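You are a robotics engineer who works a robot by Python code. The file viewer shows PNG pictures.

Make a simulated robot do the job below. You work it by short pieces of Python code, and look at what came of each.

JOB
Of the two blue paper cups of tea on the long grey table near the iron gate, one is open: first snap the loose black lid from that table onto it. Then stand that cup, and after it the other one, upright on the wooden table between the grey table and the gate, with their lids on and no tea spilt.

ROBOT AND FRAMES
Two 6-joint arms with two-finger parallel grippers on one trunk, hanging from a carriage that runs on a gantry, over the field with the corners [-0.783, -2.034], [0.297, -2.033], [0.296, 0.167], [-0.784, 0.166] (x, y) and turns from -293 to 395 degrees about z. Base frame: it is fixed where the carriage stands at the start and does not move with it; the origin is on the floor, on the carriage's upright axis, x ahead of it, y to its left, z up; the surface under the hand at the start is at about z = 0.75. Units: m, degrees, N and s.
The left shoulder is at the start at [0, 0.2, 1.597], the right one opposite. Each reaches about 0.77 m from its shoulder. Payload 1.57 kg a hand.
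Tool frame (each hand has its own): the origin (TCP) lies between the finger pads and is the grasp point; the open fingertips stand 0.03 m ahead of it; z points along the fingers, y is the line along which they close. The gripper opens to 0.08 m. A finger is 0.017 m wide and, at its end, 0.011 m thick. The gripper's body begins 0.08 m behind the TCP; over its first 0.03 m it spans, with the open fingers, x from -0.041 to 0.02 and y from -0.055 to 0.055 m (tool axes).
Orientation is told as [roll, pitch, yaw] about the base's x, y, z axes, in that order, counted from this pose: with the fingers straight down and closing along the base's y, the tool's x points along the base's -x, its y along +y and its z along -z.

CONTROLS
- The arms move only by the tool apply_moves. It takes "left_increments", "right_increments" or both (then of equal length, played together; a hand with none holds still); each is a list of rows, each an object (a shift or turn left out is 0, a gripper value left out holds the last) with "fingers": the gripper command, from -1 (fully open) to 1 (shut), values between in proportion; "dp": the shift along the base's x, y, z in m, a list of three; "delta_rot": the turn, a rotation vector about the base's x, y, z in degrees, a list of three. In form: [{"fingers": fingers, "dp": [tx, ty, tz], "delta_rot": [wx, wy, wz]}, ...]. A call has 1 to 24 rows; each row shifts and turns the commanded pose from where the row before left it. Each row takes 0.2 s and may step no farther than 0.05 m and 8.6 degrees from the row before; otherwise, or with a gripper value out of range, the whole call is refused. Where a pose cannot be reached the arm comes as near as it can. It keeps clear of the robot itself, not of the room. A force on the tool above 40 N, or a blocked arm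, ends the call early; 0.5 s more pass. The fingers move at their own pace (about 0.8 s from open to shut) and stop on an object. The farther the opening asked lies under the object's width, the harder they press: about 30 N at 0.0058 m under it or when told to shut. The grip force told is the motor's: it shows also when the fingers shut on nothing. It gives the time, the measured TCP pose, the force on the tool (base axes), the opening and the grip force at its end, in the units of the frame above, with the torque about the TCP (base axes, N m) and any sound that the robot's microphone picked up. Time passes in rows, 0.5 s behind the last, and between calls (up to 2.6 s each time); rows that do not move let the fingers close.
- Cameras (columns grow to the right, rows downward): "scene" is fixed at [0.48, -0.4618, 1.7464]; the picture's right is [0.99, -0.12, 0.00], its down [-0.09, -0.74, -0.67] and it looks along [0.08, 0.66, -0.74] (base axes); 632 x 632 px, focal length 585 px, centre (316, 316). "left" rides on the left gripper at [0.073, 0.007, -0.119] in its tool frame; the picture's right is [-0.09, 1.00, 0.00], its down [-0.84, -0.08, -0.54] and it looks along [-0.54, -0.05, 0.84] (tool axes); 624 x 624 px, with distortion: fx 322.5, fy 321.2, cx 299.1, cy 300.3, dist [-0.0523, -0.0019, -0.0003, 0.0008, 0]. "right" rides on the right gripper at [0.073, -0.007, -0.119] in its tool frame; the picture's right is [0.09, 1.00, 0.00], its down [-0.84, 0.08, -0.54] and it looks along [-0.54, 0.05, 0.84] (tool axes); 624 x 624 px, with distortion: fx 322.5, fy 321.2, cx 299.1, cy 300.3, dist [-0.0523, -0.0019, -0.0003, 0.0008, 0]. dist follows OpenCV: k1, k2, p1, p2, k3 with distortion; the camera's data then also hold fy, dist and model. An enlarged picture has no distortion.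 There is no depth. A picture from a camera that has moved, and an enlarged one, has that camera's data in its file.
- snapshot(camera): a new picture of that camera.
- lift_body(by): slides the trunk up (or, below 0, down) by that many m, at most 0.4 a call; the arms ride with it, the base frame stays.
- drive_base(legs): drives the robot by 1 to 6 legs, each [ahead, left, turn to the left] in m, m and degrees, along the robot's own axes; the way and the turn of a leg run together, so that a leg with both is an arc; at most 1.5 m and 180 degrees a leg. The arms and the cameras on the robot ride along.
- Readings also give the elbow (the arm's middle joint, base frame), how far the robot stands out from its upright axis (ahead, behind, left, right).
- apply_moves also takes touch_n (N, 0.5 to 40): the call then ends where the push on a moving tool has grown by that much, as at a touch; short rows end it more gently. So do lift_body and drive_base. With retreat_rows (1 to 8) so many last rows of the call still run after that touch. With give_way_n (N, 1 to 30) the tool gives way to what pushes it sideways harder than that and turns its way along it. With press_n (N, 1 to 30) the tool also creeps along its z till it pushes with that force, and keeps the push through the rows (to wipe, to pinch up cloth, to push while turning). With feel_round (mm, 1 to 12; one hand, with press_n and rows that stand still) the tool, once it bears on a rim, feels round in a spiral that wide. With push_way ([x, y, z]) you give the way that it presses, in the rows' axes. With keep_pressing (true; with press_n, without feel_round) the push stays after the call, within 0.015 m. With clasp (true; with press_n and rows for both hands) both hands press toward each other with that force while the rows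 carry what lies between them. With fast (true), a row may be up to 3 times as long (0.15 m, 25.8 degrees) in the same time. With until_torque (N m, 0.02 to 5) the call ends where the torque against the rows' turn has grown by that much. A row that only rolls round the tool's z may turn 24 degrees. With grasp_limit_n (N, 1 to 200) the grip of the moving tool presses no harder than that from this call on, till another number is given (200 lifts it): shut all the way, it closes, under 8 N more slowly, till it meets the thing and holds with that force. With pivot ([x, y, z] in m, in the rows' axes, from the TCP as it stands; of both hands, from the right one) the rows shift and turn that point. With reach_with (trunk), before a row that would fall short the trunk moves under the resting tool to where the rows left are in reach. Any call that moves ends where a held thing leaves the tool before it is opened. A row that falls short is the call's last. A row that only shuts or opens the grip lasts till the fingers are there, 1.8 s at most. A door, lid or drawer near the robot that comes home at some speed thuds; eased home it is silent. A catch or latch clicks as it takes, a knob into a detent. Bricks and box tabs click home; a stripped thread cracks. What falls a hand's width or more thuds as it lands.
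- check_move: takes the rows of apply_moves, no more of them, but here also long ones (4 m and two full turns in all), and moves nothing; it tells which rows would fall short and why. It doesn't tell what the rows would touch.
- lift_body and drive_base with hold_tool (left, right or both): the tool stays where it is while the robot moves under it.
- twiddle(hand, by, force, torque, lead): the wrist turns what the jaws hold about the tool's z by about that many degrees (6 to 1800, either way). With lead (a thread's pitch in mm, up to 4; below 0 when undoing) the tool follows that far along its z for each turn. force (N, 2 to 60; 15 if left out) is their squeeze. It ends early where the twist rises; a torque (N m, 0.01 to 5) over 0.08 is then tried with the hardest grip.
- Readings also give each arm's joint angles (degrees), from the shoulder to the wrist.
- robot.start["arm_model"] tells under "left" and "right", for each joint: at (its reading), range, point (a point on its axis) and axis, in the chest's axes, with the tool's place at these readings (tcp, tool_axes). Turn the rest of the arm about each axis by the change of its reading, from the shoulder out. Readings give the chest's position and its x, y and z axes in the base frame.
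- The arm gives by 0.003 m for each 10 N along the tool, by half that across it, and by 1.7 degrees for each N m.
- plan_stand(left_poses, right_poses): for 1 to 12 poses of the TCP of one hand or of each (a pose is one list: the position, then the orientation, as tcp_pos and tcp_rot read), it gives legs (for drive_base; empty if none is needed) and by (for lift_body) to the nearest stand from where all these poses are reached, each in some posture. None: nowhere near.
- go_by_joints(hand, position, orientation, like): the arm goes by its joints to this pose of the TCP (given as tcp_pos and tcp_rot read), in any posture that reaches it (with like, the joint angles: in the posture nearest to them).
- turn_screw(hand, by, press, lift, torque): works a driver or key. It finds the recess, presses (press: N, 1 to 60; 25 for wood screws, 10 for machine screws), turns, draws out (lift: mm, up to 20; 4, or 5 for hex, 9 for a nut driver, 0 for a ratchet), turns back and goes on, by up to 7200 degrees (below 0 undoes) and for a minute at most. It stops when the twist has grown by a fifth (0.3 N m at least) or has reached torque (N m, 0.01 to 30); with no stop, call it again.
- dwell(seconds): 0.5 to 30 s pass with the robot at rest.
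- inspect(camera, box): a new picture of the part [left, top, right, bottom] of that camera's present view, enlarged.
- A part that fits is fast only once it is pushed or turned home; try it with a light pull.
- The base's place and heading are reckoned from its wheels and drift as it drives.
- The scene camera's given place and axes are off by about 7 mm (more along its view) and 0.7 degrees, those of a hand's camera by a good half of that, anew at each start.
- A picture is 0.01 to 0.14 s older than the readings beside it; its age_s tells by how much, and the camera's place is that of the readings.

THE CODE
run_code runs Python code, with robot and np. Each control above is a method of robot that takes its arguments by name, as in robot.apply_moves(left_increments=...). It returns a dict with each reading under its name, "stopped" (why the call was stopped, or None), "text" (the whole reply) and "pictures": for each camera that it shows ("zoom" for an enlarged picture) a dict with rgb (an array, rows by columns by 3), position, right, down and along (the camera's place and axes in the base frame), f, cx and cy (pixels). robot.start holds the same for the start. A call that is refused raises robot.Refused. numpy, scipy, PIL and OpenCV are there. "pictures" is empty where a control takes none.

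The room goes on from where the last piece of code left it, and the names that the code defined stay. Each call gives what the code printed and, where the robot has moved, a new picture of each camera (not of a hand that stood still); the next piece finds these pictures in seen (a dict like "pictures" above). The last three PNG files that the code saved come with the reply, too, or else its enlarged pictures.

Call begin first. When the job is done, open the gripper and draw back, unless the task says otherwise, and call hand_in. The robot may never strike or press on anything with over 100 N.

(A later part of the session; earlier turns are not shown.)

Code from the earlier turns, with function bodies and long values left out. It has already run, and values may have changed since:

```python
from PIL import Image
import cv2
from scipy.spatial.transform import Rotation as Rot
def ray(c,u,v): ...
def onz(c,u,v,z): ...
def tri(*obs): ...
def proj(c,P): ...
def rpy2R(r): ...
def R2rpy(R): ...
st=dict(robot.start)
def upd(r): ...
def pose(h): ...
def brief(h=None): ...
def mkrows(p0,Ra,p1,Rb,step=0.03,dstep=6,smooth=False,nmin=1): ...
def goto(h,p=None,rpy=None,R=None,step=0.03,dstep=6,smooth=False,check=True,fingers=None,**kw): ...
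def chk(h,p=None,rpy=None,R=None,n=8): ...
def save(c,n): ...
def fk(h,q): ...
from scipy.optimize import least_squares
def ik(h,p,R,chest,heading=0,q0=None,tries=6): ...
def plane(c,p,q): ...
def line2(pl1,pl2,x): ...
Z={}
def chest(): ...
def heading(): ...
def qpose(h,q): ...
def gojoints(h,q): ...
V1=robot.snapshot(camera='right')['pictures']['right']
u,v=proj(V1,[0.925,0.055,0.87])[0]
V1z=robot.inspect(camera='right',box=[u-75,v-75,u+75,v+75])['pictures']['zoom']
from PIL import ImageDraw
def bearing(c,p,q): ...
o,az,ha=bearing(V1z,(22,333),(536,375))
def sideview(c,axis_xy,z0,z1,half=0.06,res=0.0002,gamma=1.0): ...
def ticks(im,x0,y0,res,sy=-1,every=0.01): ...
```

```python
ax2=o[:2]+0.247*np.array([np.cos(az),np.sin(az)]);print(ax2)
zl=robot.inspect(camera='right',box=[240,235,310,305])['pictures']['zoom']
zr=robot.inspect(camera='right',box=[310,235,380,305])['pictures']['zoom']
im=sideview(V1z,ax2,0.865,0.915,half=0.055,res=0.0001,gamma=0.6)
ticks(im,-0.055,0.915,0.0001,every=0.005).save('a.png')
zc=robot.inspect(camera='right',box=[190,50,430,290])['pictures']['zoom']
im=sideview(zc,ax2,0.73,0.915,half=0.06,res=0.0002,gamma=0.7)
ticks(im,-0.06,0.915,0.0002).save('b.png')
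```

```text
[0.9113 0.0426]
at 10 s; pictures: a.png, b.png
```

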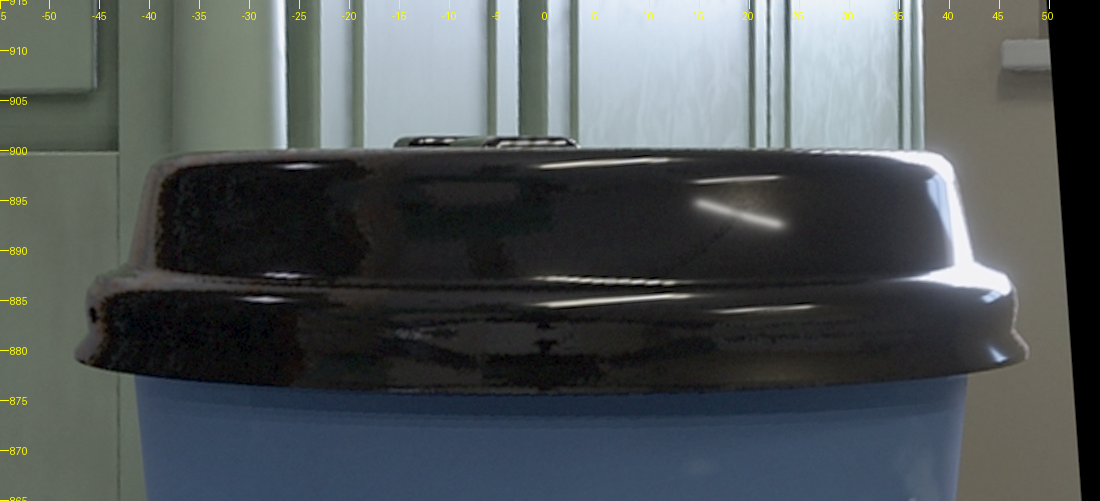

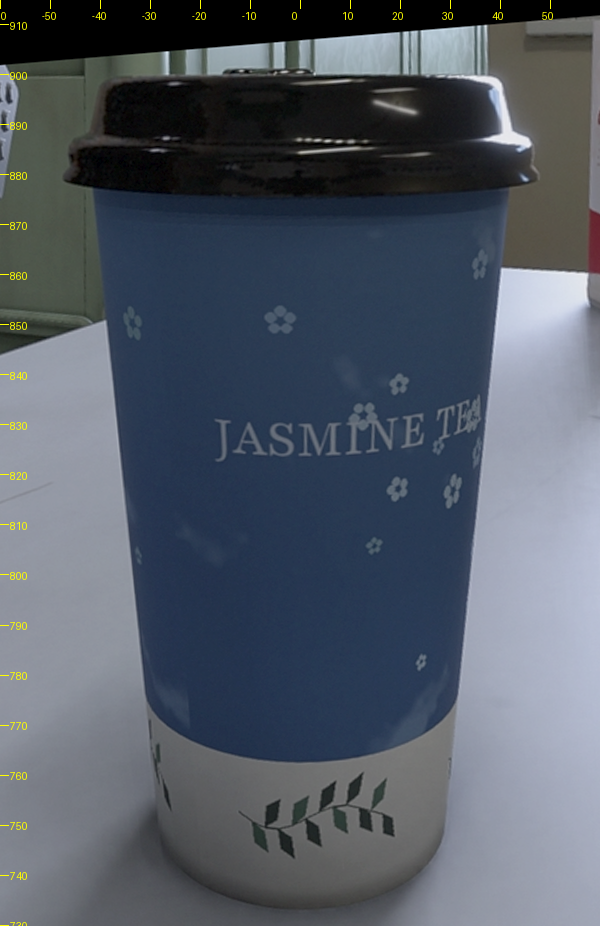

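```python
upd(robot.lift_body(by=0.26));brief()
gojoints('left',[0,-20,0,105,0,-40,0]);brief('left')
for tgt in ([0.418,0.072,0.79],[0.418,0.072,0.97],[0.56,0.06,0.97],[0.56,0.06,0.89]):
    print(tgt,*ik('right',tgt,rpy2R([0,0,90]),np.array([0.285,0.155,1.53]),90,q0=[0,-30,0,60,0,-30,0],tries=3))
print(qpose('right',[0,-45,0,90,0,-45,0]))
```

```text
left pos [0.84, 0.3299, 1.3052] rot [0.0, -69.9, 10.1] F [-0.2, -0.5, 0.4] T [0.01, 0.02, 0.01] w 0.08 gf 0.1 q [9.8, 20.2, 0.0, 90.3, -0.6, -40.7, 0.6]
right pos [0.8145, -0.0001, 1.1655] rot [-0.1, -61.1, 19.7] F [0.3, 0.4, -0.4] T [0.03, -0.01, 0.01] w 0.0803 gf 0.1 q [-16.0, 22.1, 0.0, 60.4, 8.0, -21.6, -9.1]
stopped: None t 14.1 chest [0.2693, 0.0297, 1.6059] base [0.2691, 0.0275, 0.0]
left pos [0.5881, 0.2287, 1.097] rot [0.1, -45.1, -0.2] F [0.0, 0.1, 0.3] T [0.02, -0.03, 0.0] w 0.08 gf 0.1 q [-0.3, -20.0, 0.0, 105.1, -0.3, -40.0, 0.3]
stopped: None t 16.1 chest [0.2693, 0.0297, 1.6059] base [0.2691, 0.0275, 0.0]
[0.418, 0.072, 0.79] [ 38.7373 -30.3624   0.      42.7509  -0.0074 -12.3957 -38.727 ] 1.667915329281771e-26
[0.418, 0.072, 0.97] [ 38.7373 -65.5845   0.     114.6004  -0.001  -49.0232 -38.7349] 3.3315144896323663e-25
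[0.56, 0.06, 0.97] [-38.482  -66.       0.     112.863   -0.0005 -47.8702  38.4837] 0.17855266629665056
[0.56, 0.06, 0.89] [-38.4812 -54.6124   0.      89.2674  -0.0017 -34.6622  38.4849] 7.011767441564393e-19
(array([ 0.2214, -0.1698,  0.9533]), array([[-1.    , -0.    ,  0.0001],
       [-0.    ,  1.    ,  0.    ],
       [-0.0001,  0.    , -1.    ]]))
at 16 s; pictures: scene, right, left
```

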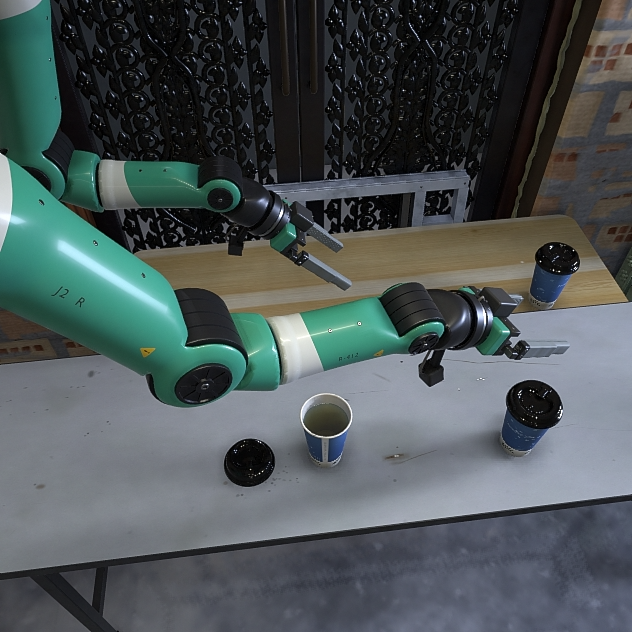

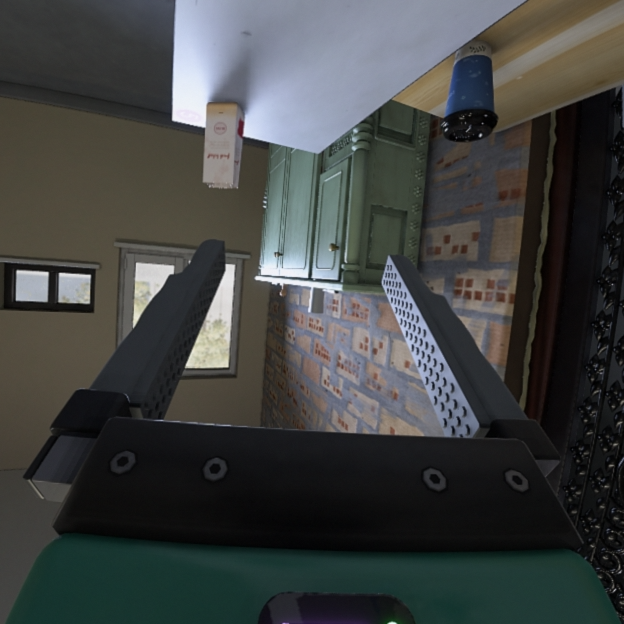

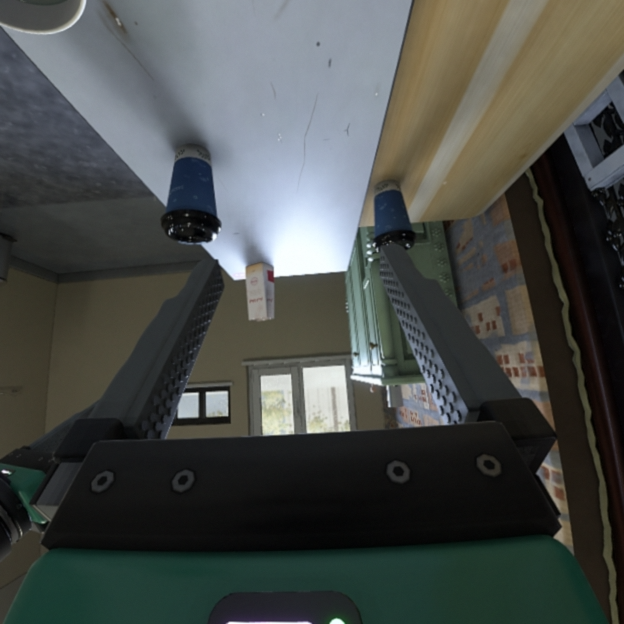

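```python
print(qpose('right',[0,-62,0,112,0,-50,0])[0])
gojoints('right',[0,-62,0,112,0,-50,0]);brief('right')
r=upd(robot.drive_base(legs=[[0.015,0.125,0],[0,0,90]]));brief()
```

```text
[ 0.1762 -0.1698  1.0325]
right pos [0.1769, -0.1702, 1.0333] rot [0.1, -0.3, 0.0] F [0.6, 0.0, 0.6] T [-0.01, 0.0, -0.02] w 0.0803 gf 0.0 q [-0.4, -62.2, 0.0, 112.1, 0.1, -49.7, 0.2]
stopped: None t 19.2 chest [0.2693, 0.0297, 1.6059] base [0.2691, 0.0275, 0.0]
left pos [0.0886, 0.4756, 1.0967] rot [0.0, -45.0, 89.4] F [-0.7, -0.3, 0.2] T [0.0, 0.01, -0.03] w 0.08 gf 0.0 q [-0.2, -20.0, 0.0, 105.1, -0.1, -40.2, 0.1]
right pos [0.4826, 0.0617, 1.0321] rot [0.1, -0.2, 89.6] F [1.1, -0.2, -0.4] T [0.01, 0.0, -0.02] w 0.0803 gf 0.0 q [-0.4, -62.1, 0.0, 112.1, 0.2, -49.8, 0.3]
stopped: None t 24.2 chest [0.284, 0.156, 1.6054] base [0.2804, 0.1554, 89.4]
at 24 s; pictures: scene, right, left
```

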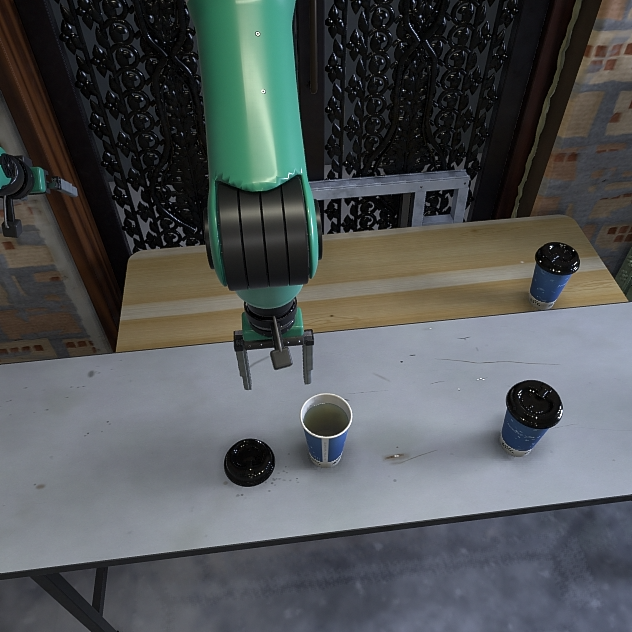

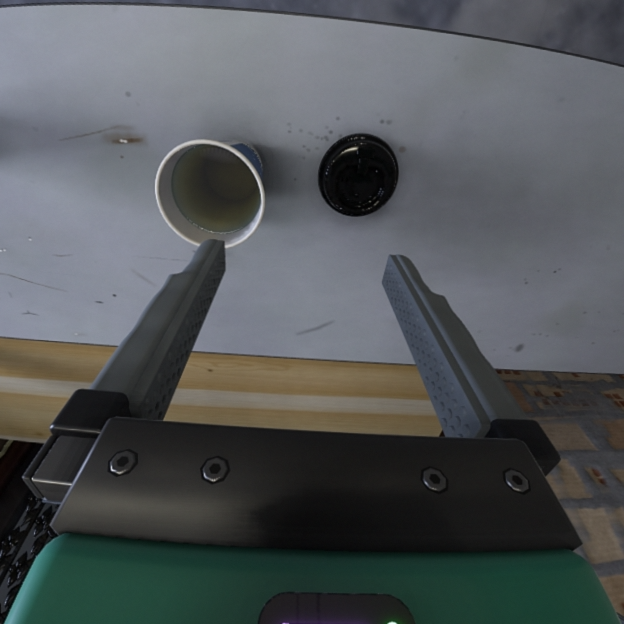

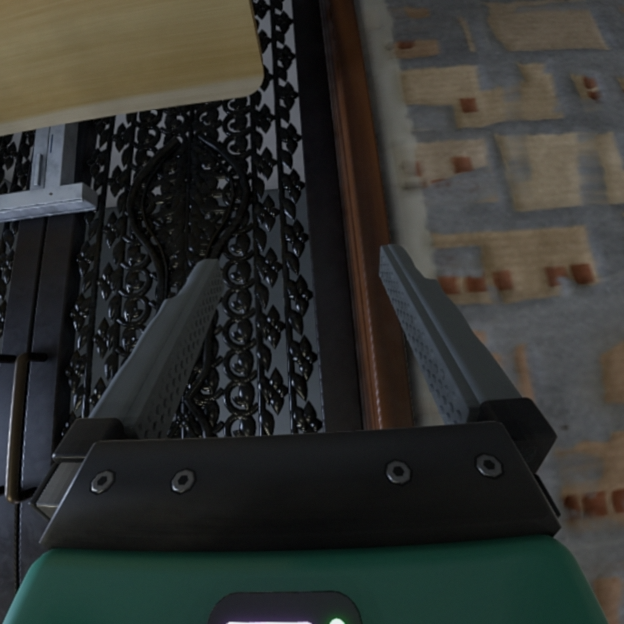

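```python
views=[]
def zoomat(cam,c,P,half):
    uv=proj(c,P)[0];d=(np.array(P)-c['position'])@c['along'];hp=max(52,half*c['f']/d)
    W=c['rgb'].shape[0];hp=min(hp,W/2)
    u=np.clip(uv[0],hp,W-hp);v=np.clip(uv[1],hp,W-hp)
    return robot.inspect(camera=cam,box=[float(u-hp),float(v-hp),float(u+hp),float(v+hp)])['pictures']['zoom']
LID=np.array([0.418,0.07,0.76]);CUP=np.array([0.558,0.058,0.885])
def grab(h='right',lid=True,cup=True):
    r=robot.snapshot(camera=h);c=r['pictures'][h]
    v=dict(h=h,c=c,pose=pose(h))
    if lid: v['lid']=zoomat(h,c,LID,0.075)
    if cup: v['cup']=zoomat(h,c,CUP,0.065)
    views.append(v);return v
grab()
upd(robot.lift_body(by=-0.07));brief('right')
for p,y in (([0.42,0.07,0.96],90),([0.42,0.07,0.96],180),([0.42,0.07,0.96],0),([0.42,0.07,0.87],-60),([0.42,0.07,0.85],20),([0.42,0.07,0.84],90)):
    if y==0: goto('right',rpy=[0,0,90],dstep=8)
    r=goto('right',p,[0,0,y],dstep=8);brief('right')
    if r['stopped']: break
    grab()
def sheet(ims,n,cols=3,size=416):
    rows=(len(ims)+cols-1)//cols;I=Image.new('RGB',(cols*size,rows*size))
    for i,m in enumerate(ims):
        m=m if isinstance(m,Image.Image) else Image.fromarray(m)
        I.paste(m.resize((size,size),Image.LANCZOS),((i%cols)*size,(i//cols)*size))
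    I.save(n)
sheet([v['lid']['rgb'] for v in views],'a.png');sheet([v['cup']['rgb'] for v in views],'b.png')
```

```text
right pos [0.4825, 0.0619, 0.9632] rot [0.1, -0.2, 89.5] F [0.3, -0.3, 0.3] T [-0.03, 0.01, 0.03] w 0.0803 gf 0.0 q [-0.4, -62.2, 0.0, 112.1, 0.1, -49.7, 0.2]
stopped: None t 25.6 chest [0.2841, 0.1561, 1.5349] base [0.2804, 0.1554, 89.3]
right pos [0.4196, 0.0676, 0.9589] rot [0.0, -0.2, 90.1] F [-0.5, -0.4, -1.1] T [0.04, -0.02, -0.01] w 0.0803 gf 0.0 q [35.8, -63.2, 0.0, 110.0, 0.2, -46.7, -36.5]
stopped: None t 26.8 chest [0.2841, 0.1561, 1.5349] base [0.2804, 0.1554, 89.3]
right pos [0.4198, 0.0709, 0.9606] rot [-0.1, 0.0, 179.9] F [-0.9, 0.2, -0.3] T [0.01, -0.01, 0.0] w 0.0803 gf 0.1 q [36.7, -63.0, 0.0, 110.5, 0.0, -47.4, -127.2]
stopped: None t 29.7 chest [0.2841, 0.1561, 1.5349] base [0.2804, 0.1554, 89.3]
right pos [0.4222, 0.0682, 0.9599] rot [0.0, -0.1, 0.1] F [-0.6, 1.2, -0.5] T [0.01, -0.01, -0.01] w 0.0803 gf 0.1 q [35.7, -63.1, 0.0, 110.5, -0.1, -47.3, 53.8]
stopped: None t 35.7 chest [0.2841, 0.1561, 1.5349] base [0.2804, 0.1554, 89.3]
right pos [0.4186, 0.0703, 0.8695] rot [0.4, -0.1, -59.9] F [-0.8, -0.8, -0.1] T [0.01, -0.01, -0.01] w 0.0803 gf 0.0 q [37.9, -48.8, 0.0, 81.7, -0.4, -32.5, 111.7]
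stopped: None t 38.0 chest [0.2841, 0.1561, 1.5349] base [0.2804, 0.1554, 89.3]
right pos [0.4199, 0.07, 0.8504] rot [0.0, 0.3, 20.0] F [0.1, -0.3, -0.6] T [-0.01, -0.01, 0.0] w 0.0803 gf 0.0 q [36.4, -44.7, 0.0, 74.1, 0.1, -29.7, 32.8]
stopped: None t 40.7 chest [0.2841, 0.1561, 1.5349] base [0.2804, 0.1554, 89.3]
right pos [0.4198, 0.0701, 0.84] rot [0.1, -0.1, 89.8] F [0.2, -0.6, 0.3] T [-0.02, 0.0, 0.02] w 0.0803 gf 0.1 q [36.3, -42.5, 0.0, 69.2, 0.3, -26.6, -37.0]
stopped: None t 43.1 chest [0.2841, 0.1561, 1.5349] base [0.2804, 0.1554, 89.3]
at 43 s; pictures: scene, right, left, a.png, b.png
```

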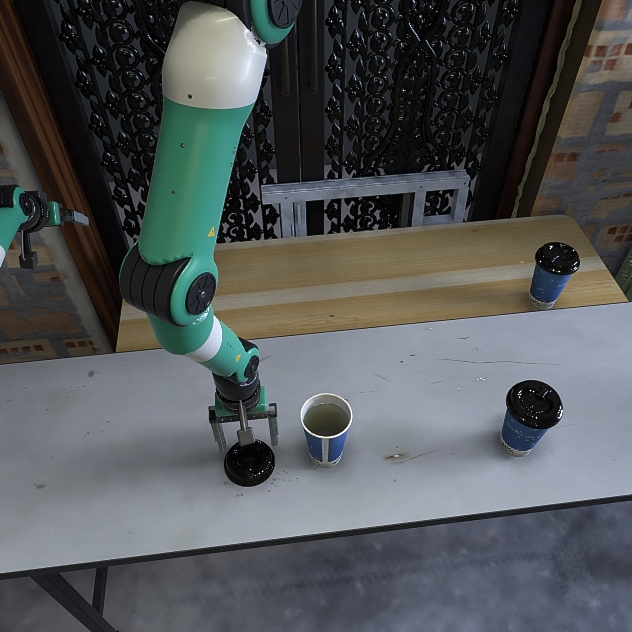

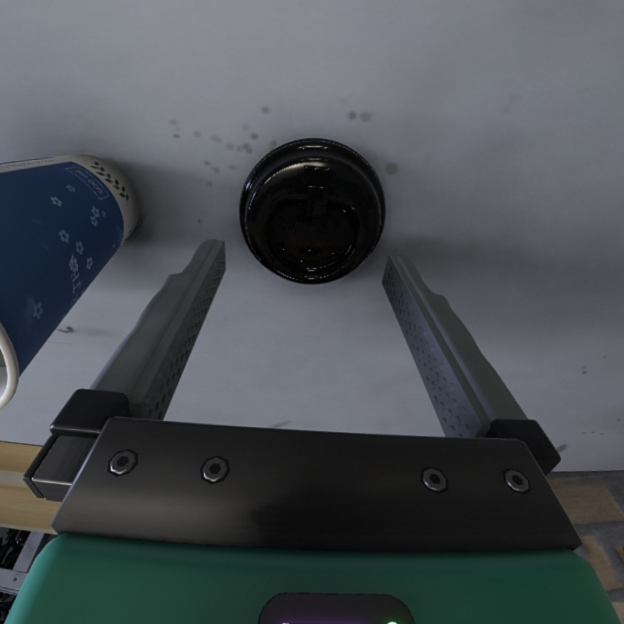

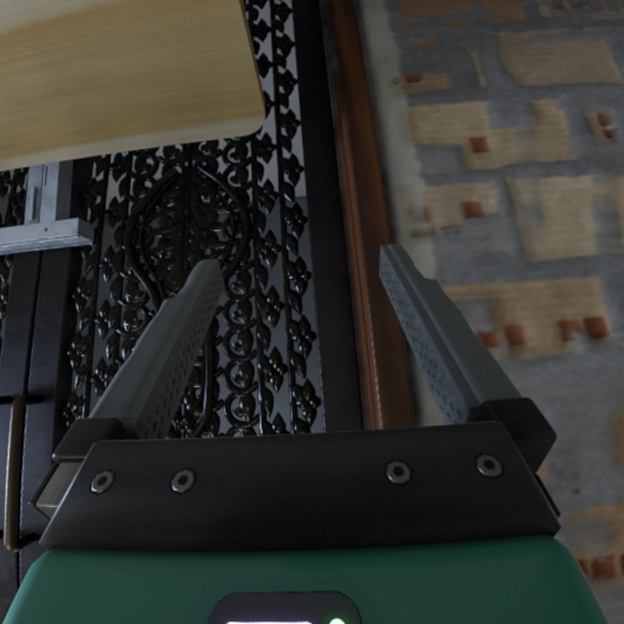

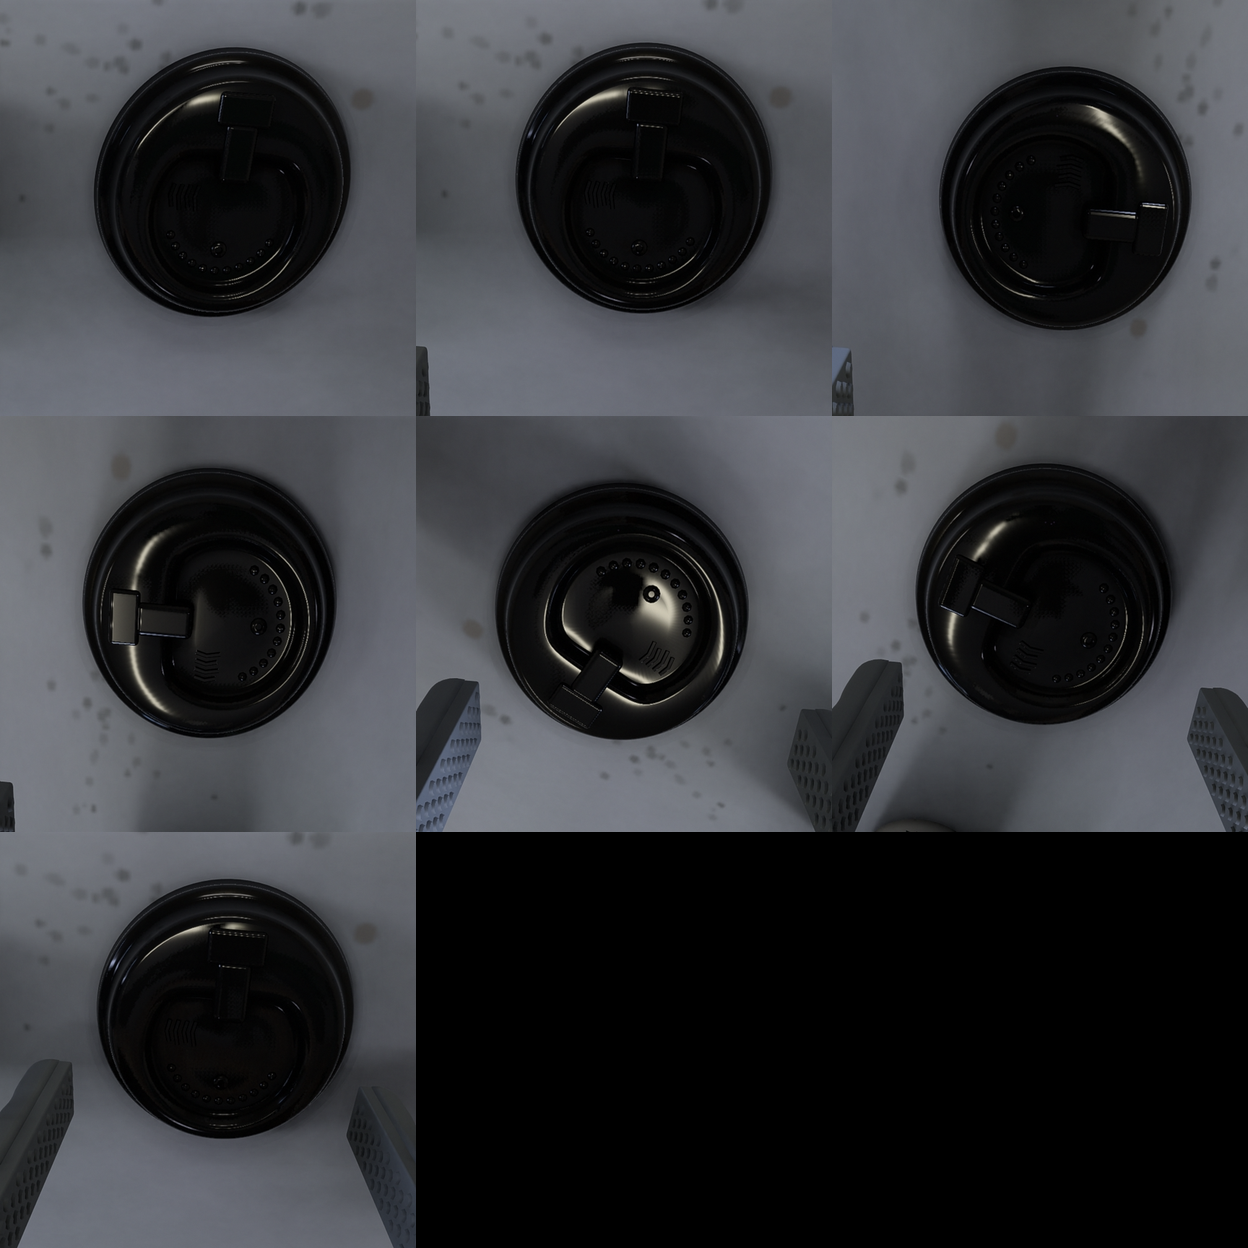

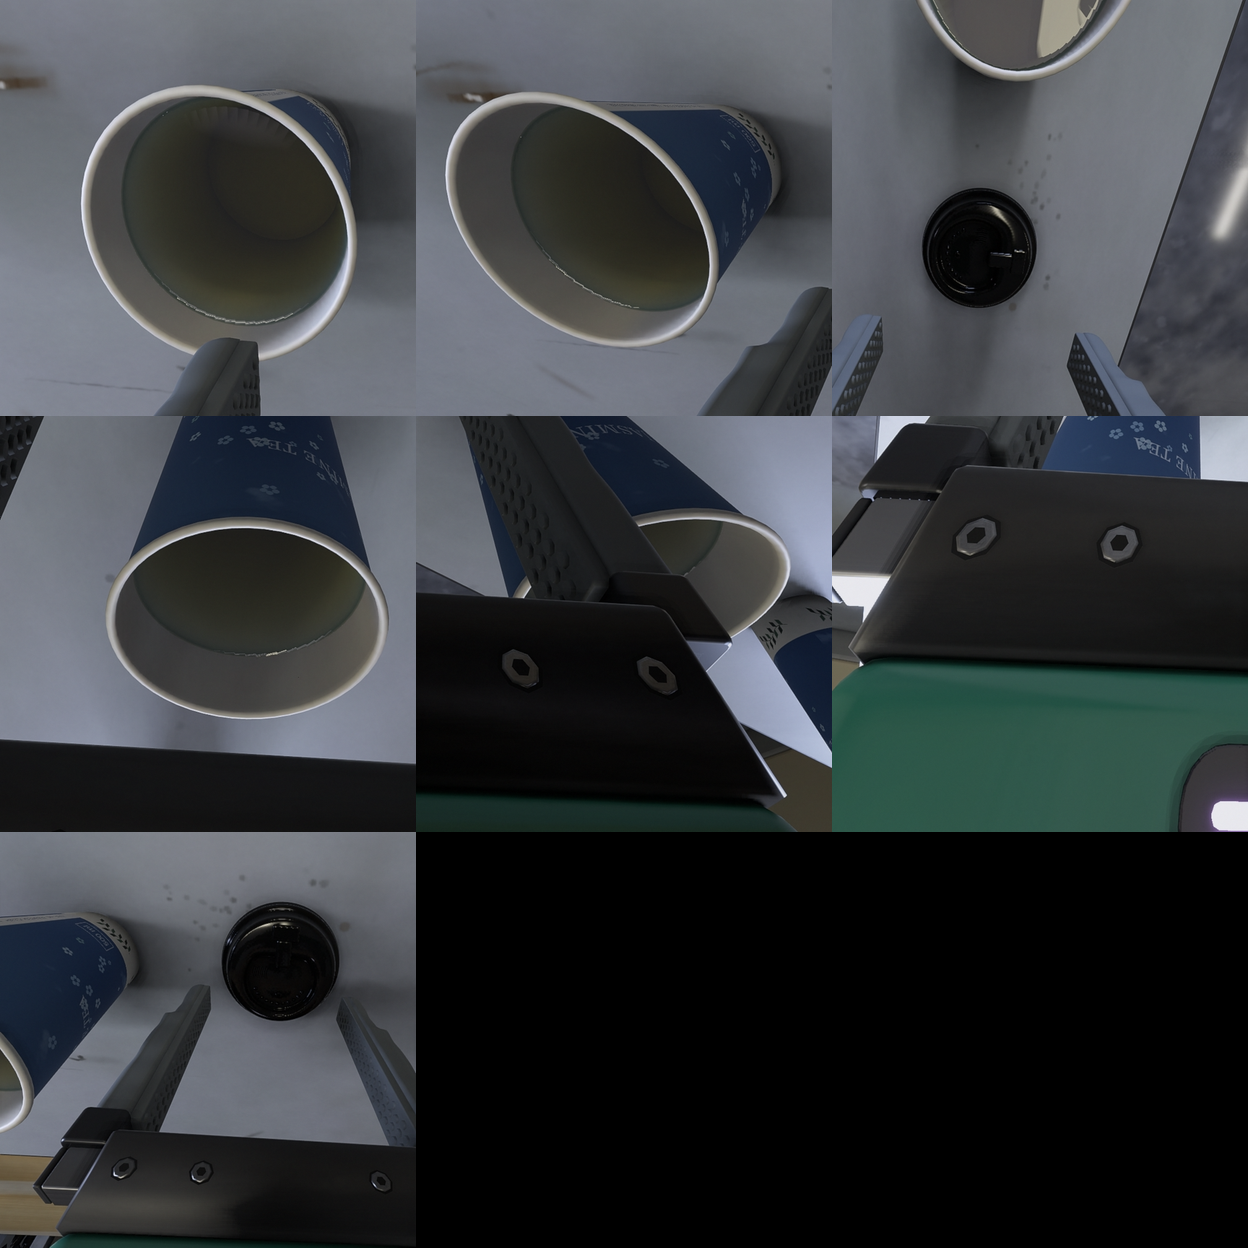

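```python
from scipy import ndimage as ndi
def topview(c,cx,cy,z,half=0.08,res=0.0002):
    xs=np.arange(cx-half,cx+half-1e-9,res);ys=np.arange(cy+half,cy-half+1e-9,-res)
    X,Y=np.meshgrid(xs,ys);P=np.stack([X,Y,np.full_like(X,z)],-1)
    uv=proj(c,P.reshape(-1,3)).reshape(*X.shape,2).astype(np.float32)
    return cv2.remap(c['rgb'],uv[...,0],uv[...,1],cv2.INTER_CUBIC)
tv=[topview(v['lid'],0.42,0.06,0.752,0.09,0.0002) for v in views]
ticks(tv[6],0.33,0.15,0.0002).save('a.png')
ticks(tv[3],0.33,0.15,0.0002).save('b.png')
print({k:v for k,v in views[6]['lid'].items() if k!='rgb'})
```

```text
{'position': array([ 0.4274, -0.0046,  0.9592]), 'right': array([-0.9958, -0.0911,  0.0018]), 'down': array([-0.0754,  0.8352,  0.5447]), 'along': array([-0.0512,  0.5423, -0.8387]), 'f': 842.2, 'cx': 303.1, 'cy': 501.7, 'age_s': 0.022}
at 43 s; pictures: a.png, b.png
```

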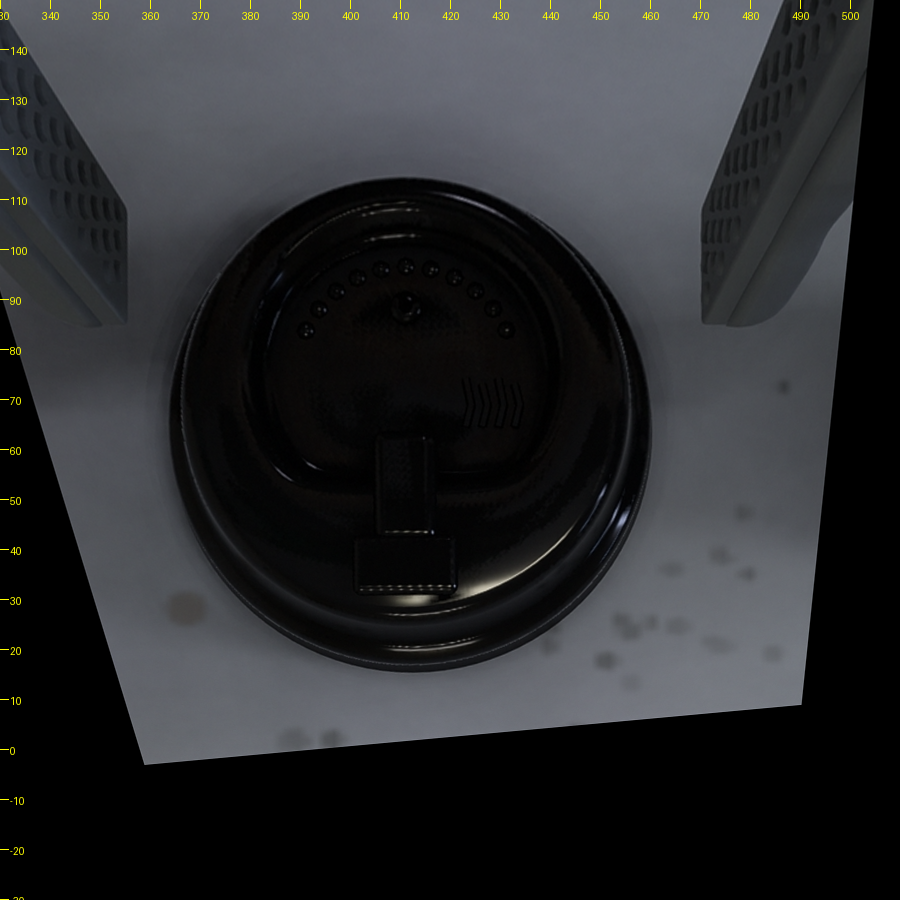

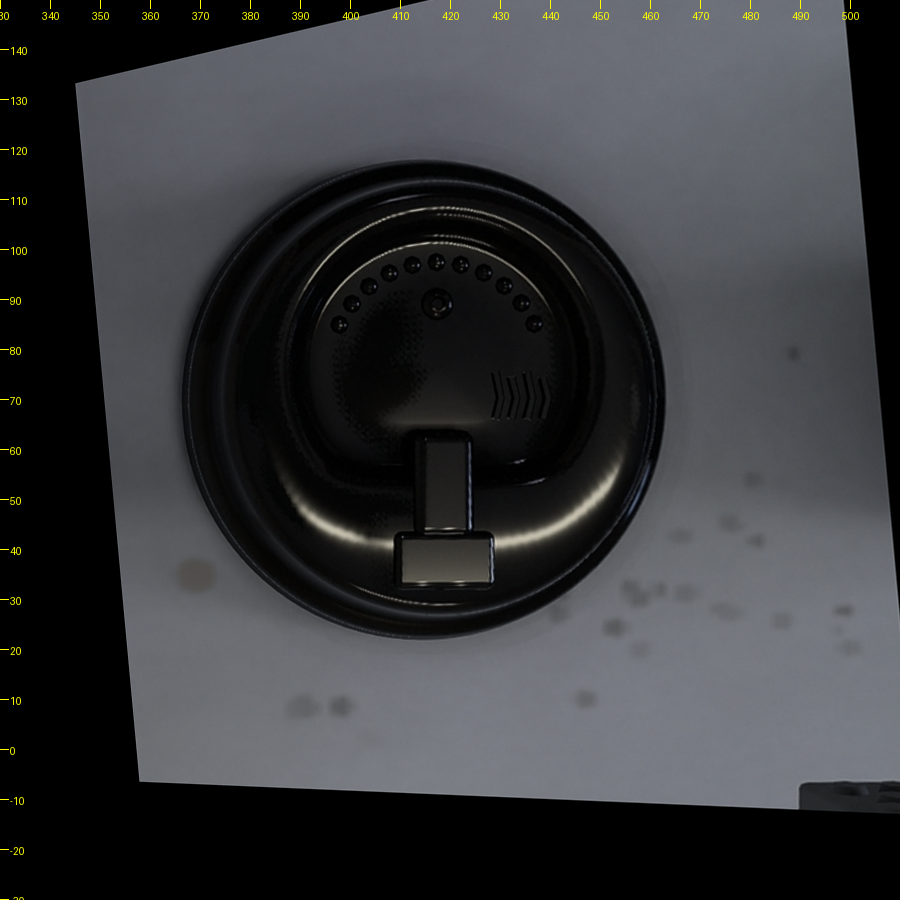

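```python
def px2w(u,v,z=0.752): return np.array([0.33+u*0.0002,0.15-v*0.0002,z])
spots=np.array([(196,576),(342,706),(615,628),(586,698),(793,354),(756,541),(682,536),(782,620),(640,650),(730,523)],float)
def darkmap(im,s1,s2):
    g=im.astype(float).mean(2);return ndi.gaussian_filter(g,s2)-ndi.gaussian_filter(g,s1)
def lidcentre(im):
    g=ndi.gaussian_filter(im.astype(float).mean(2),1.5);m=(g<40)&(g>0.5)
    m=ndi.binary_opening(ndi.binary_fill_holes(ndi.binary_closing(m,iterations=6)),iterations=10)
    lab,n=ndi.label(m);k=lab[430,430];return np.array(ndi.center_of_mass(lab==k))[::-1]
obs=[]
ref=tv[3];refD=darkmap(ref,5,14)
for i,(v,im) in enumerate(zip(views,tv)):
    g=im.astype(np.float32).mean(2);D=darkmap(im,5,14)
    # coarse shift from the cluster of spots
    T=np.clip(refD[500:670,660:800],-3,8).astype(np.float32)
    res=cv2.matchTemplate(np.clip(D[430:740,590:870],-3,8).astype(np.float32),T,cv2.TM_CCOEFF_NORMED)
    _,sc_,_,loc=cv2.minMaxLoc(res);sh=np.array(loc)-70
    out=[]
    for j,s in enumerate(spots):
        u,w=(s+sh).astype(int)
        if g[w-22:w+22,u-22:u+22].min()<40: continue
        DD=darkmap(im,12,25) if j==0 else D
        P=DD[w-14:w+15,u-14:u+15];k=np.unravel_index(P.argmax(),P.shape)
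        if min(k)==0 or max(k)==28: continue
        uu,ww=u-14+k[1],w-14+k[0]
        uv=proj(v['lid'],px2w(uu,ww))[0];obs.append((i,j,uv));out.append((j,uu-s[0],ww-s[1]))
    print(i,round(sc_,2),sh,out)
```

```text
0 0.91 [-9 33] [(0, np.float64(-15.0), np.float64(37.0)), (2, np.float64(-10.0), np.float64(33.0)), (4, np.float64(-10.0), np.float64(32.0)), (5, np.float64(-8.0), np.float64(34.0)), (6, np.float64(-10.0), np.float64(34.0)), (7, np.float64(-9.0), np.float64(34.0)), (8, np.float64(-8.0), np.float64(34.0)), (9, np.float64(-10.0), np.float64(33.0))]
1 0.86 [-13  38] [(0, np.float64(-18.0), np.float64(41.0)), (2, np.float64(-14.0), np.float64(37.0)), (4, np.float64(-14.0), np.float64(37.0)), (5, np.float64(-12.0), np.float64(38.0)), (6, np.float64(-14.0), np.float64(38.0)), (7, np.float64(-14.0), np.float64(38.0)), (8, np.float64(-13.0), np.float64(37.0)), (9, np.float64(-14.0), np.float64(37.0))]
2 0.31 [21 46] [(0, np.float64(17.0), np.float64(50.0)), (1, np.float64(21.0), np.float64(47.0)), (2, np.float64(21.0), np.float64(46.0)), (6, np.float64(20.0), np.float64(46.0)), (8, np.float64(22.0), np.float64(47.0)), (9, np.float64(20.0), np.float64(46.0))]
3 1.0 [0 0] [(0, np.float64(-4.0), np.float64(3.0)), (1, np.float64(-2.0), np.float64(0.0)), (2, np.float64(-1.0), np.float64(-1.0)), (3, np.float64(-1.0), np.float64(1.0)), (4, np.float64(0.0), np.float64(-1.0)), (5, np.float64(1.0), np.float64(0.0)), (6, np.float64(-1.0), np.float64(0.0)), (7, np.float64(-1.0), np.float64(1.0)), (8, np.float64(0.0), np.float64(0.0)), (9, np.float64(-1.0), np.float64(0.0))]
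4 0.99 [18  5] [(0, np.float64(10.0), np.float64(7.0)), (1, np.float64(15.0), np.float64(5.0)), (2, np.float64(17.0), np.float64(4.0)), (3, np.float64(17.0), np.float64(6.0)), (4, np.float64(18.0), np.float64(3.0)), (5, np.float64(19.0), np.float64(4.0)), (6, np.float64(17.0), np.float64(5.0)), (7, np.float64(18.0), np.float64(5.0)), (8, np.float64(18.0), np.float64(5.0)), (9, np.float64(17.0), np.float64(4.0))]
5 0.29 [-13  70] [(4, np.float64(-21.0), np.float64(71.0))]
6 0.85 [-10  33] [(0, np.float64(-14.0), np.float64(36.0)), (2, np.float64(-10.0), np.float64(33.0)), (4, np.float64(-10.0), np.float64(33.0)), (5, np.float64(-8.0), np.float64(33.0)), (6, np.float64(-10.0), np.float64(33.0)), (7, np.float64(-11.0), np.float64(33.0)), (8, np.float64(-9.0), np.float64(32.0)), (9, np.float64(-10.0), np.float64(32.0))]
at 43 s; pictures: none, as the robot has not moved
```

```python
obs=[o_ for o_ in obs if o_[0]!=5]
i=5;im=tv[5];g=im.astype(np.float32).mean(2);D=darkmap(im,5,14)
for j,s in enumerate(spots):
    u,w=(s+[-8,8]).astype(int)
    if g[w-22:w+22,u-22:u+22].min()<40: continue
    DD=darkmap(im,12,25) if j==0 else D
    P=DD[w-14:w+15,u-14:u+15];k=np.unravel_index(P.argmax(),P.shape)
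    if min(k)==0 or max(k)==28: continue
    uu,ww=u-14+k[1],w-14+k[0];obs.append((i,j,proj(views[5]['lid'],px2w(uu,ww))[0]));print(j,uu-s[0],ww-s[1],end=' | ')
def corr(c,he,dp=np.zeros(3),dr=np.zeros(3)):
    Rc=np.c_[c['right'],c['down'],c['along']]
    U,_,Vt=np.linalg.svd(Rc);Rc=U@Vt
    d=dict(c);d['position']=np.array(c['position'])+Rc@he[:3]+dp
    Rn=Rot.from_rotvec(dr).as_matrix()@Rc@Rot.from_rotvec(he[3:6]).as_matrix()
    d['right'],d['down'],d['along']=Rn.T
    return d
def rays(c,uv):
    uv=np.atleast_2d(uv);assert c.get('dist') is None
    d=np.array(c['along'])+np.outer((uv[:,0]-c['cx'])/c['f'],c['right'])+np.outer((uv[:,1]-c['cy'])/c['f'],c['down'])
    return np.array(c['position']),d
def hitz(c,uv,z):
    o,d=rays(c,uv);return o+d*((z-o[2])/d[:,2])[:,None]
def edgepts(c,cen,z,r0,r1,angs,sign=1,res=0.00005,last=False):
    g=c['rgb'].astype(np.float32).mean(2);out=[]
    rs=np.arange(r0,r1,res)
    for a in angs:
        P=np.c_[cen[0]+rs*np.cos(a),cen[1]+rs*np.sin(a),np.full_like(rs,z)];uv=proj(c,P)
        if uv.min()<2 or uv.max()>g.shape[0]-3: continue
        pr=ndi.map_coordinates(g,[uv[:,1],uv[:,0]],order=1);d=sign*ndi.gaussian_filter1d(pr,4,order=1)
        k=d.argmax();out.append(uv[k])
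    return np.array(out)
sil=[]
for i,v in enumerate(views):
    c=v['lid'];cen=px2w(*lidcentre(tv[i]));a0=np.arctan2(*(c['position']-cen)[[1,0]])
    sil.append(edgepts(c,cen,0.752,0.044,0.054,a0+np.radians(np.arange(-120,121,8))))
def resid(x):
    he=x[:6];zt=x[6];lid=x[7:10];pts=x[10:30].reshape(-1,2);pn=x[30:].reshape(-1,6);r=[]
    cs=[corr(v['lid'],he,pn[i,:3],pn[i,3:]) for i,v in enumerate(views[:7])]
    for i,j,uv in obs: r+=list((hitz(cs[i],uv,zt)[0,:2]-pts[j])/0.0002)
    for i,s in enumerate(sil):
        P=hitz(cs[i],s,zt+0.001);r+=list((np.linalg.norm(P[:,:2]-lid[:2],axis=1)-lid[2])/0.0003)
    r+=list(he[:3]/0.004)+list(he[3:]/np.radians(.5))+list(pn[:,:3].ravel()/0.0004)+list(pn[:,3:].ravel()/np.radians(.1))+[(zt-0.75)/0.005]
    return np.array(r)
x0=np.r_[np.zeros(6),0.752,0.415,0.066,0.048,np.array([px2w(*s)[:2] for s in spots]).ravel(),np.zeros(42)]
s=least_squares(resid,x0,loss='soft_l1',x_scale=0.001);x=s.x
cov=np.linalg.inv(s.jac.T@s.jac);sd=np.sqrt(np.diag(cov))
print();print('he',x[:3],np.degrees(x[3:6]),sd[:3],np.degrees(sd[3:6]));print('zt,lid',x[6:10],sd[6:10],'rms',np.sqrt(np.mean(s.fun**2)))
print(x[30:].reshape(-1,6)*[1000,1000,1000,57.3,57.3,57.3])
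HE={'right':x[:6].copy()};xba=x.copy()
```

```text
0 1.0 5.0 | 1 -10.0 8.0 | 2 -10.0 7.0 | 3 -9.0 8.0 | 4 -9.0 6.0 | 5 -8.0 6.0 | 6 -10.0 7.0 | 9 -10.0 7.0 | 
he [-0.0021  0.0017  0.0029] [ 0.1688 -0.4135 -0.0828] [0.001  0.0021 0.0032] [0.1429 0.2891 0.4004]
zt,lid [0.7513 0.416  0.0655 0.0477] [0.0037 0.0003 0.0003 0.0002] rms 1.8603664884956732
[[-0.3166  0.0507 -0.2624  0.006   0.163  -0.0313]
 [ 0.0651  0.2658 -0.1668  0.0952 -0.0106 -0.026 ]
 [ 0.0051  0.1471  0.4815  0.0562  0.0307  0.0128]
 [-0.1487 -0.0125  0.2698 -0.0189  0.0576  0.035 ]
 [ 0.3974 -0.0308 -0.6587  0.0205 -0.0905 -0.0078]
 [-0.0462 -0.2664  0.2057 -0.0618 -0.0084 -0.0125]
 [ 0.084  -0.1555 -0.007  -0.0866 -0.0384  0.0267]]
at 43 s; pictures: none, as the robot has not moved
```

```python
upd(robot.lift_body(by=-0.025))
goto('right',[0.416,-0.008,0.80],[0,0,90]);brief('right')
upd(robot.dwell(seconds=1));print(st['right_wrist_force'])
r=upd(robot.apply_moves(right_increments=[dict(dp=[0,0,-0.0015])]*20,touch_n=2.5));print(r['text'])
ztouch=st['right_tcp_pos'][2]
upd(robot.dwell(seconds=1));print(st['right_wrist_force'],st['right_tcp_pos'])
vt=grab(cup=False)
goto('right',[0.416,-0.008,0.83],[0,0,90]);brief('right')
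```

```text
right pos [0.4166, -0.0081, 0.7982] rot [-0.2, 0.0, 90.1] F [0.3, -0.8, 0.0] T [0.01, -0.03, -0.01] w 0.0803 gf 0.1 q [21.9, -41.4, 0.0, 49.2, -1.1, -7.8, -21.5]
stopped: None t 45.6 chest [0.2843, 0.1562, 1.5098] base [0.2804, 0.1554, 89.3]
[-0.2, -0.4, 0.3]
time_s: 50.1
left_tcp_pos: [0.0881, 0.4763, 1.0017]
left_tcp_rot: [0.1, -45.1, 89.3]
left_wrist_force: [-0.1, -0.6, -0.6]
left_ft_torque: [0.03, 0.0, 0.02]
left_width: 0.08
left_grip_force: 0.1
left_joint angles: [-0.3, -19.9, 0.0, 105.2, -0.3, -40.2, 0.3]
left_elbow: [0.0822, 0.0874, 1.2139]
right_tcp_pos: [0.4154, -0.0084, 0.7812]
right_tcp_rot: [-0.1, 0.0, 90.0]
right_wrist_force: [-0.3, -0.1, 1.5]
right_ft_torque: [0.01, 0.08, -0.03]
right_width: 0.0803
right_grip_force: 0.0
right_joint angles: [22.2, -33.9, 0.0, 33.7, -0.3, 0.2, -22.5]
right_elbow: [0.4318, 0.0239, 1.2387]
right joints allow a turn about the tool's z of: [350.0, -310.0]
trunk travel left (down, up): [-0.51, 0.126]
robot x, y, heading: [0.2804, 0.1554, 89.3]
stands out: [0.346, 0.259, 0.263, 0.282]
chest position: [0.2843, 0.1562, 1.5096]
chest axes: [[0.01, 1.0, 0.0], [-1.0, 0.01, 0.0], [0.0, 0.0, 1.0]]
stopped in row 15 (right hand): the force on the tool changed by as much as was asked; the commanded pose now lies on the row's line, as far along as the tool got
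[-0.1, 0.0, -0.4] [0.4154, -0.0083, 0.7812]
right pos [0.4158, -0.0064, 0.8279] rot [0.0, 0.2, 90.0] F [-0.1, 0.4, -0.2] T [0.0, -0.03, -0.03] w 0.0803 gf 0.1 q [22.3, -49.5, 0.0, 66.0, -0.5, -16.7, -22.5]
stopped: None t 52.2 chest [0.2843, 0.1562, 1.5098] base [0.2804, 0.1554, 89.3]
at 52 s; pictures: scene, right, left, 071_zoom.png
```

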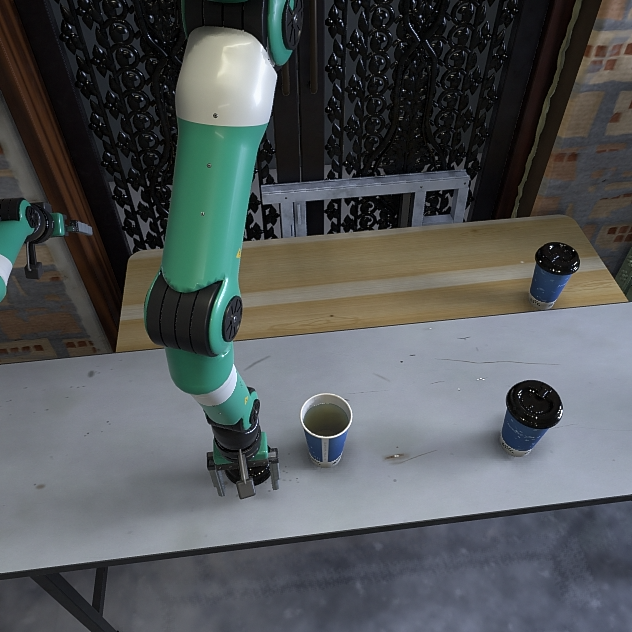

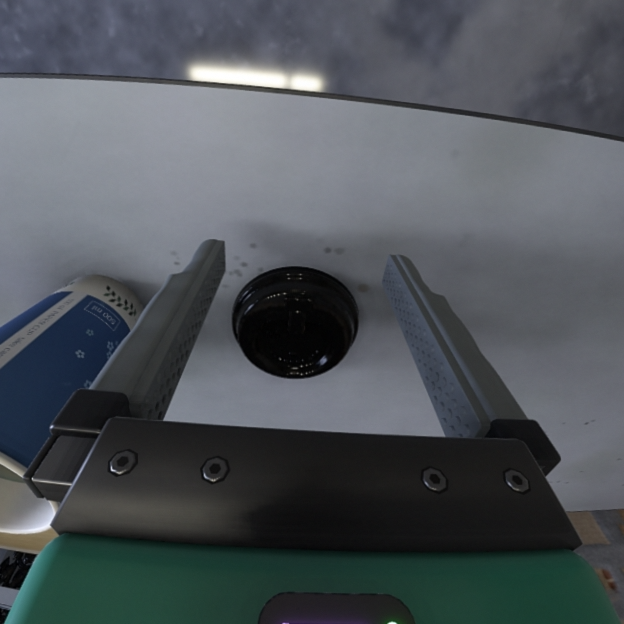

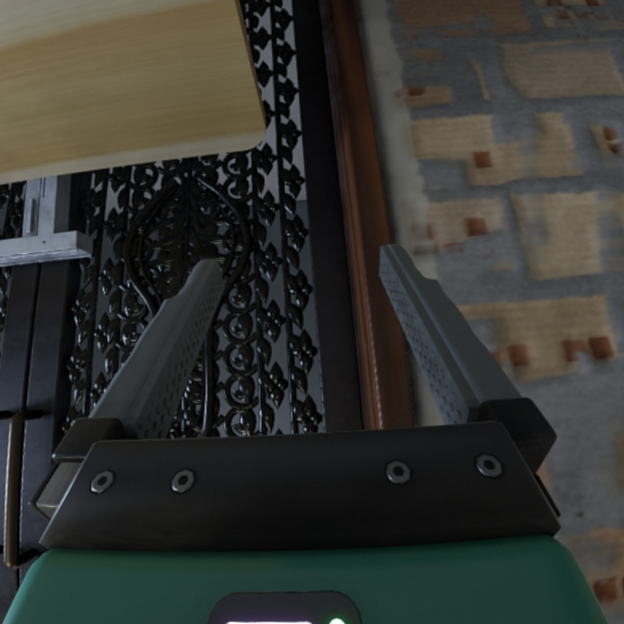

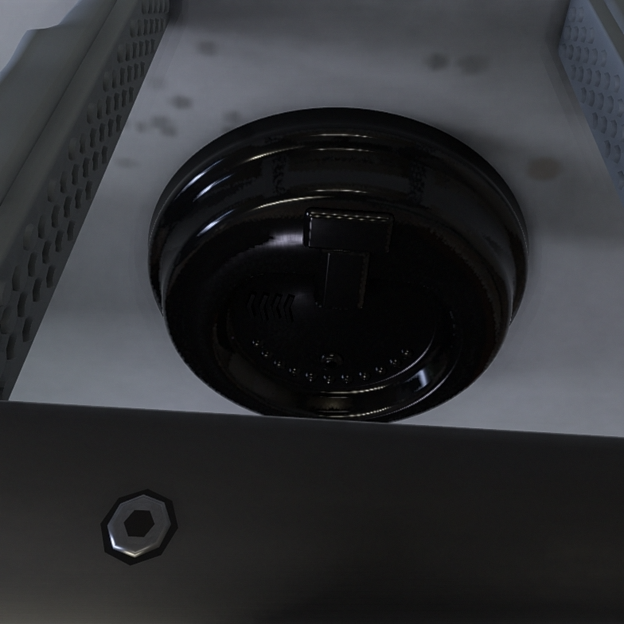

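```python
def fine(h,p,rpy=None,R=None,tol=0.0006,n=3,**kw):
    Rb=R if R is not None else rpy2R(rpy)
    for k in range(n):
        p0,Ra=pose(h)
        e=np.linalg.norm(p0-np.array(p));er=np.linalg.norm(Rot.from_matrix(Rb@Ra.T).as_rotvec(degrees=True))
        if e<tol and er<0.25: break
        rows=mkrows(p0,Ra,p,Rb,0.02,5)+[dict(dp=[0,0,0])]*2
        r=upd(robot.apply_moves(**{h+'_increments':rows},**kw))
        if r['stopped']: print('STOP',r['stopped']);break
goto('right',[0.43,0.04,0.90],[0,0,90])
upd(robot.lift_body(by=0.04))
print(chk('right',[0.555,0.036,0.945],[0,0,90]))
goto('right',[0.43,0.04,0.945],[0,0,90]);brief('right')
assert st['right_tcp_pos'][2]>0.938
goto('right',[0.555,0.036,0.945],[0,0,90]);fine('right',[0.555,0.036,0.945],[0,0,90]);brief('right')
vc=grab(lid=False);save(vc['cup'],'a.png')
```

```text
every row is in reach
right pos [0.4306, 0.0381, 0.945] rot [-0.1, -0.3, 90.1] F [-0.2, -1.5, -0.2] T [0.01, -0.02, 0.02] w 0.0803 gf 0.2 q [24.2, -61.2, 0.0, 100.4, 0.0, -38.8, -24.9]
stopped: None t 55.2 chest [0.2843, 0.1557, 1.5495] base [0.2804, 0.1554, 89.3]
right pos [0.5527, 0.0354, 0.9454] rot [0.1, 0.1, 89.7] F [0.2, 0.4, -0.5] T [0.02, 0.01, 0.03] w 0.0803 gf 0.0 q [-31.5, -62.3, 0.0, 99.3, 0.2, -37.0, 31.1]
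stopped: None t 59.2 chest [0.2843, 0.1558, 1.5495] base [0.2804, 0.1554, 89.3]
at 59 s; pictures: scene, right, left, a.png
```

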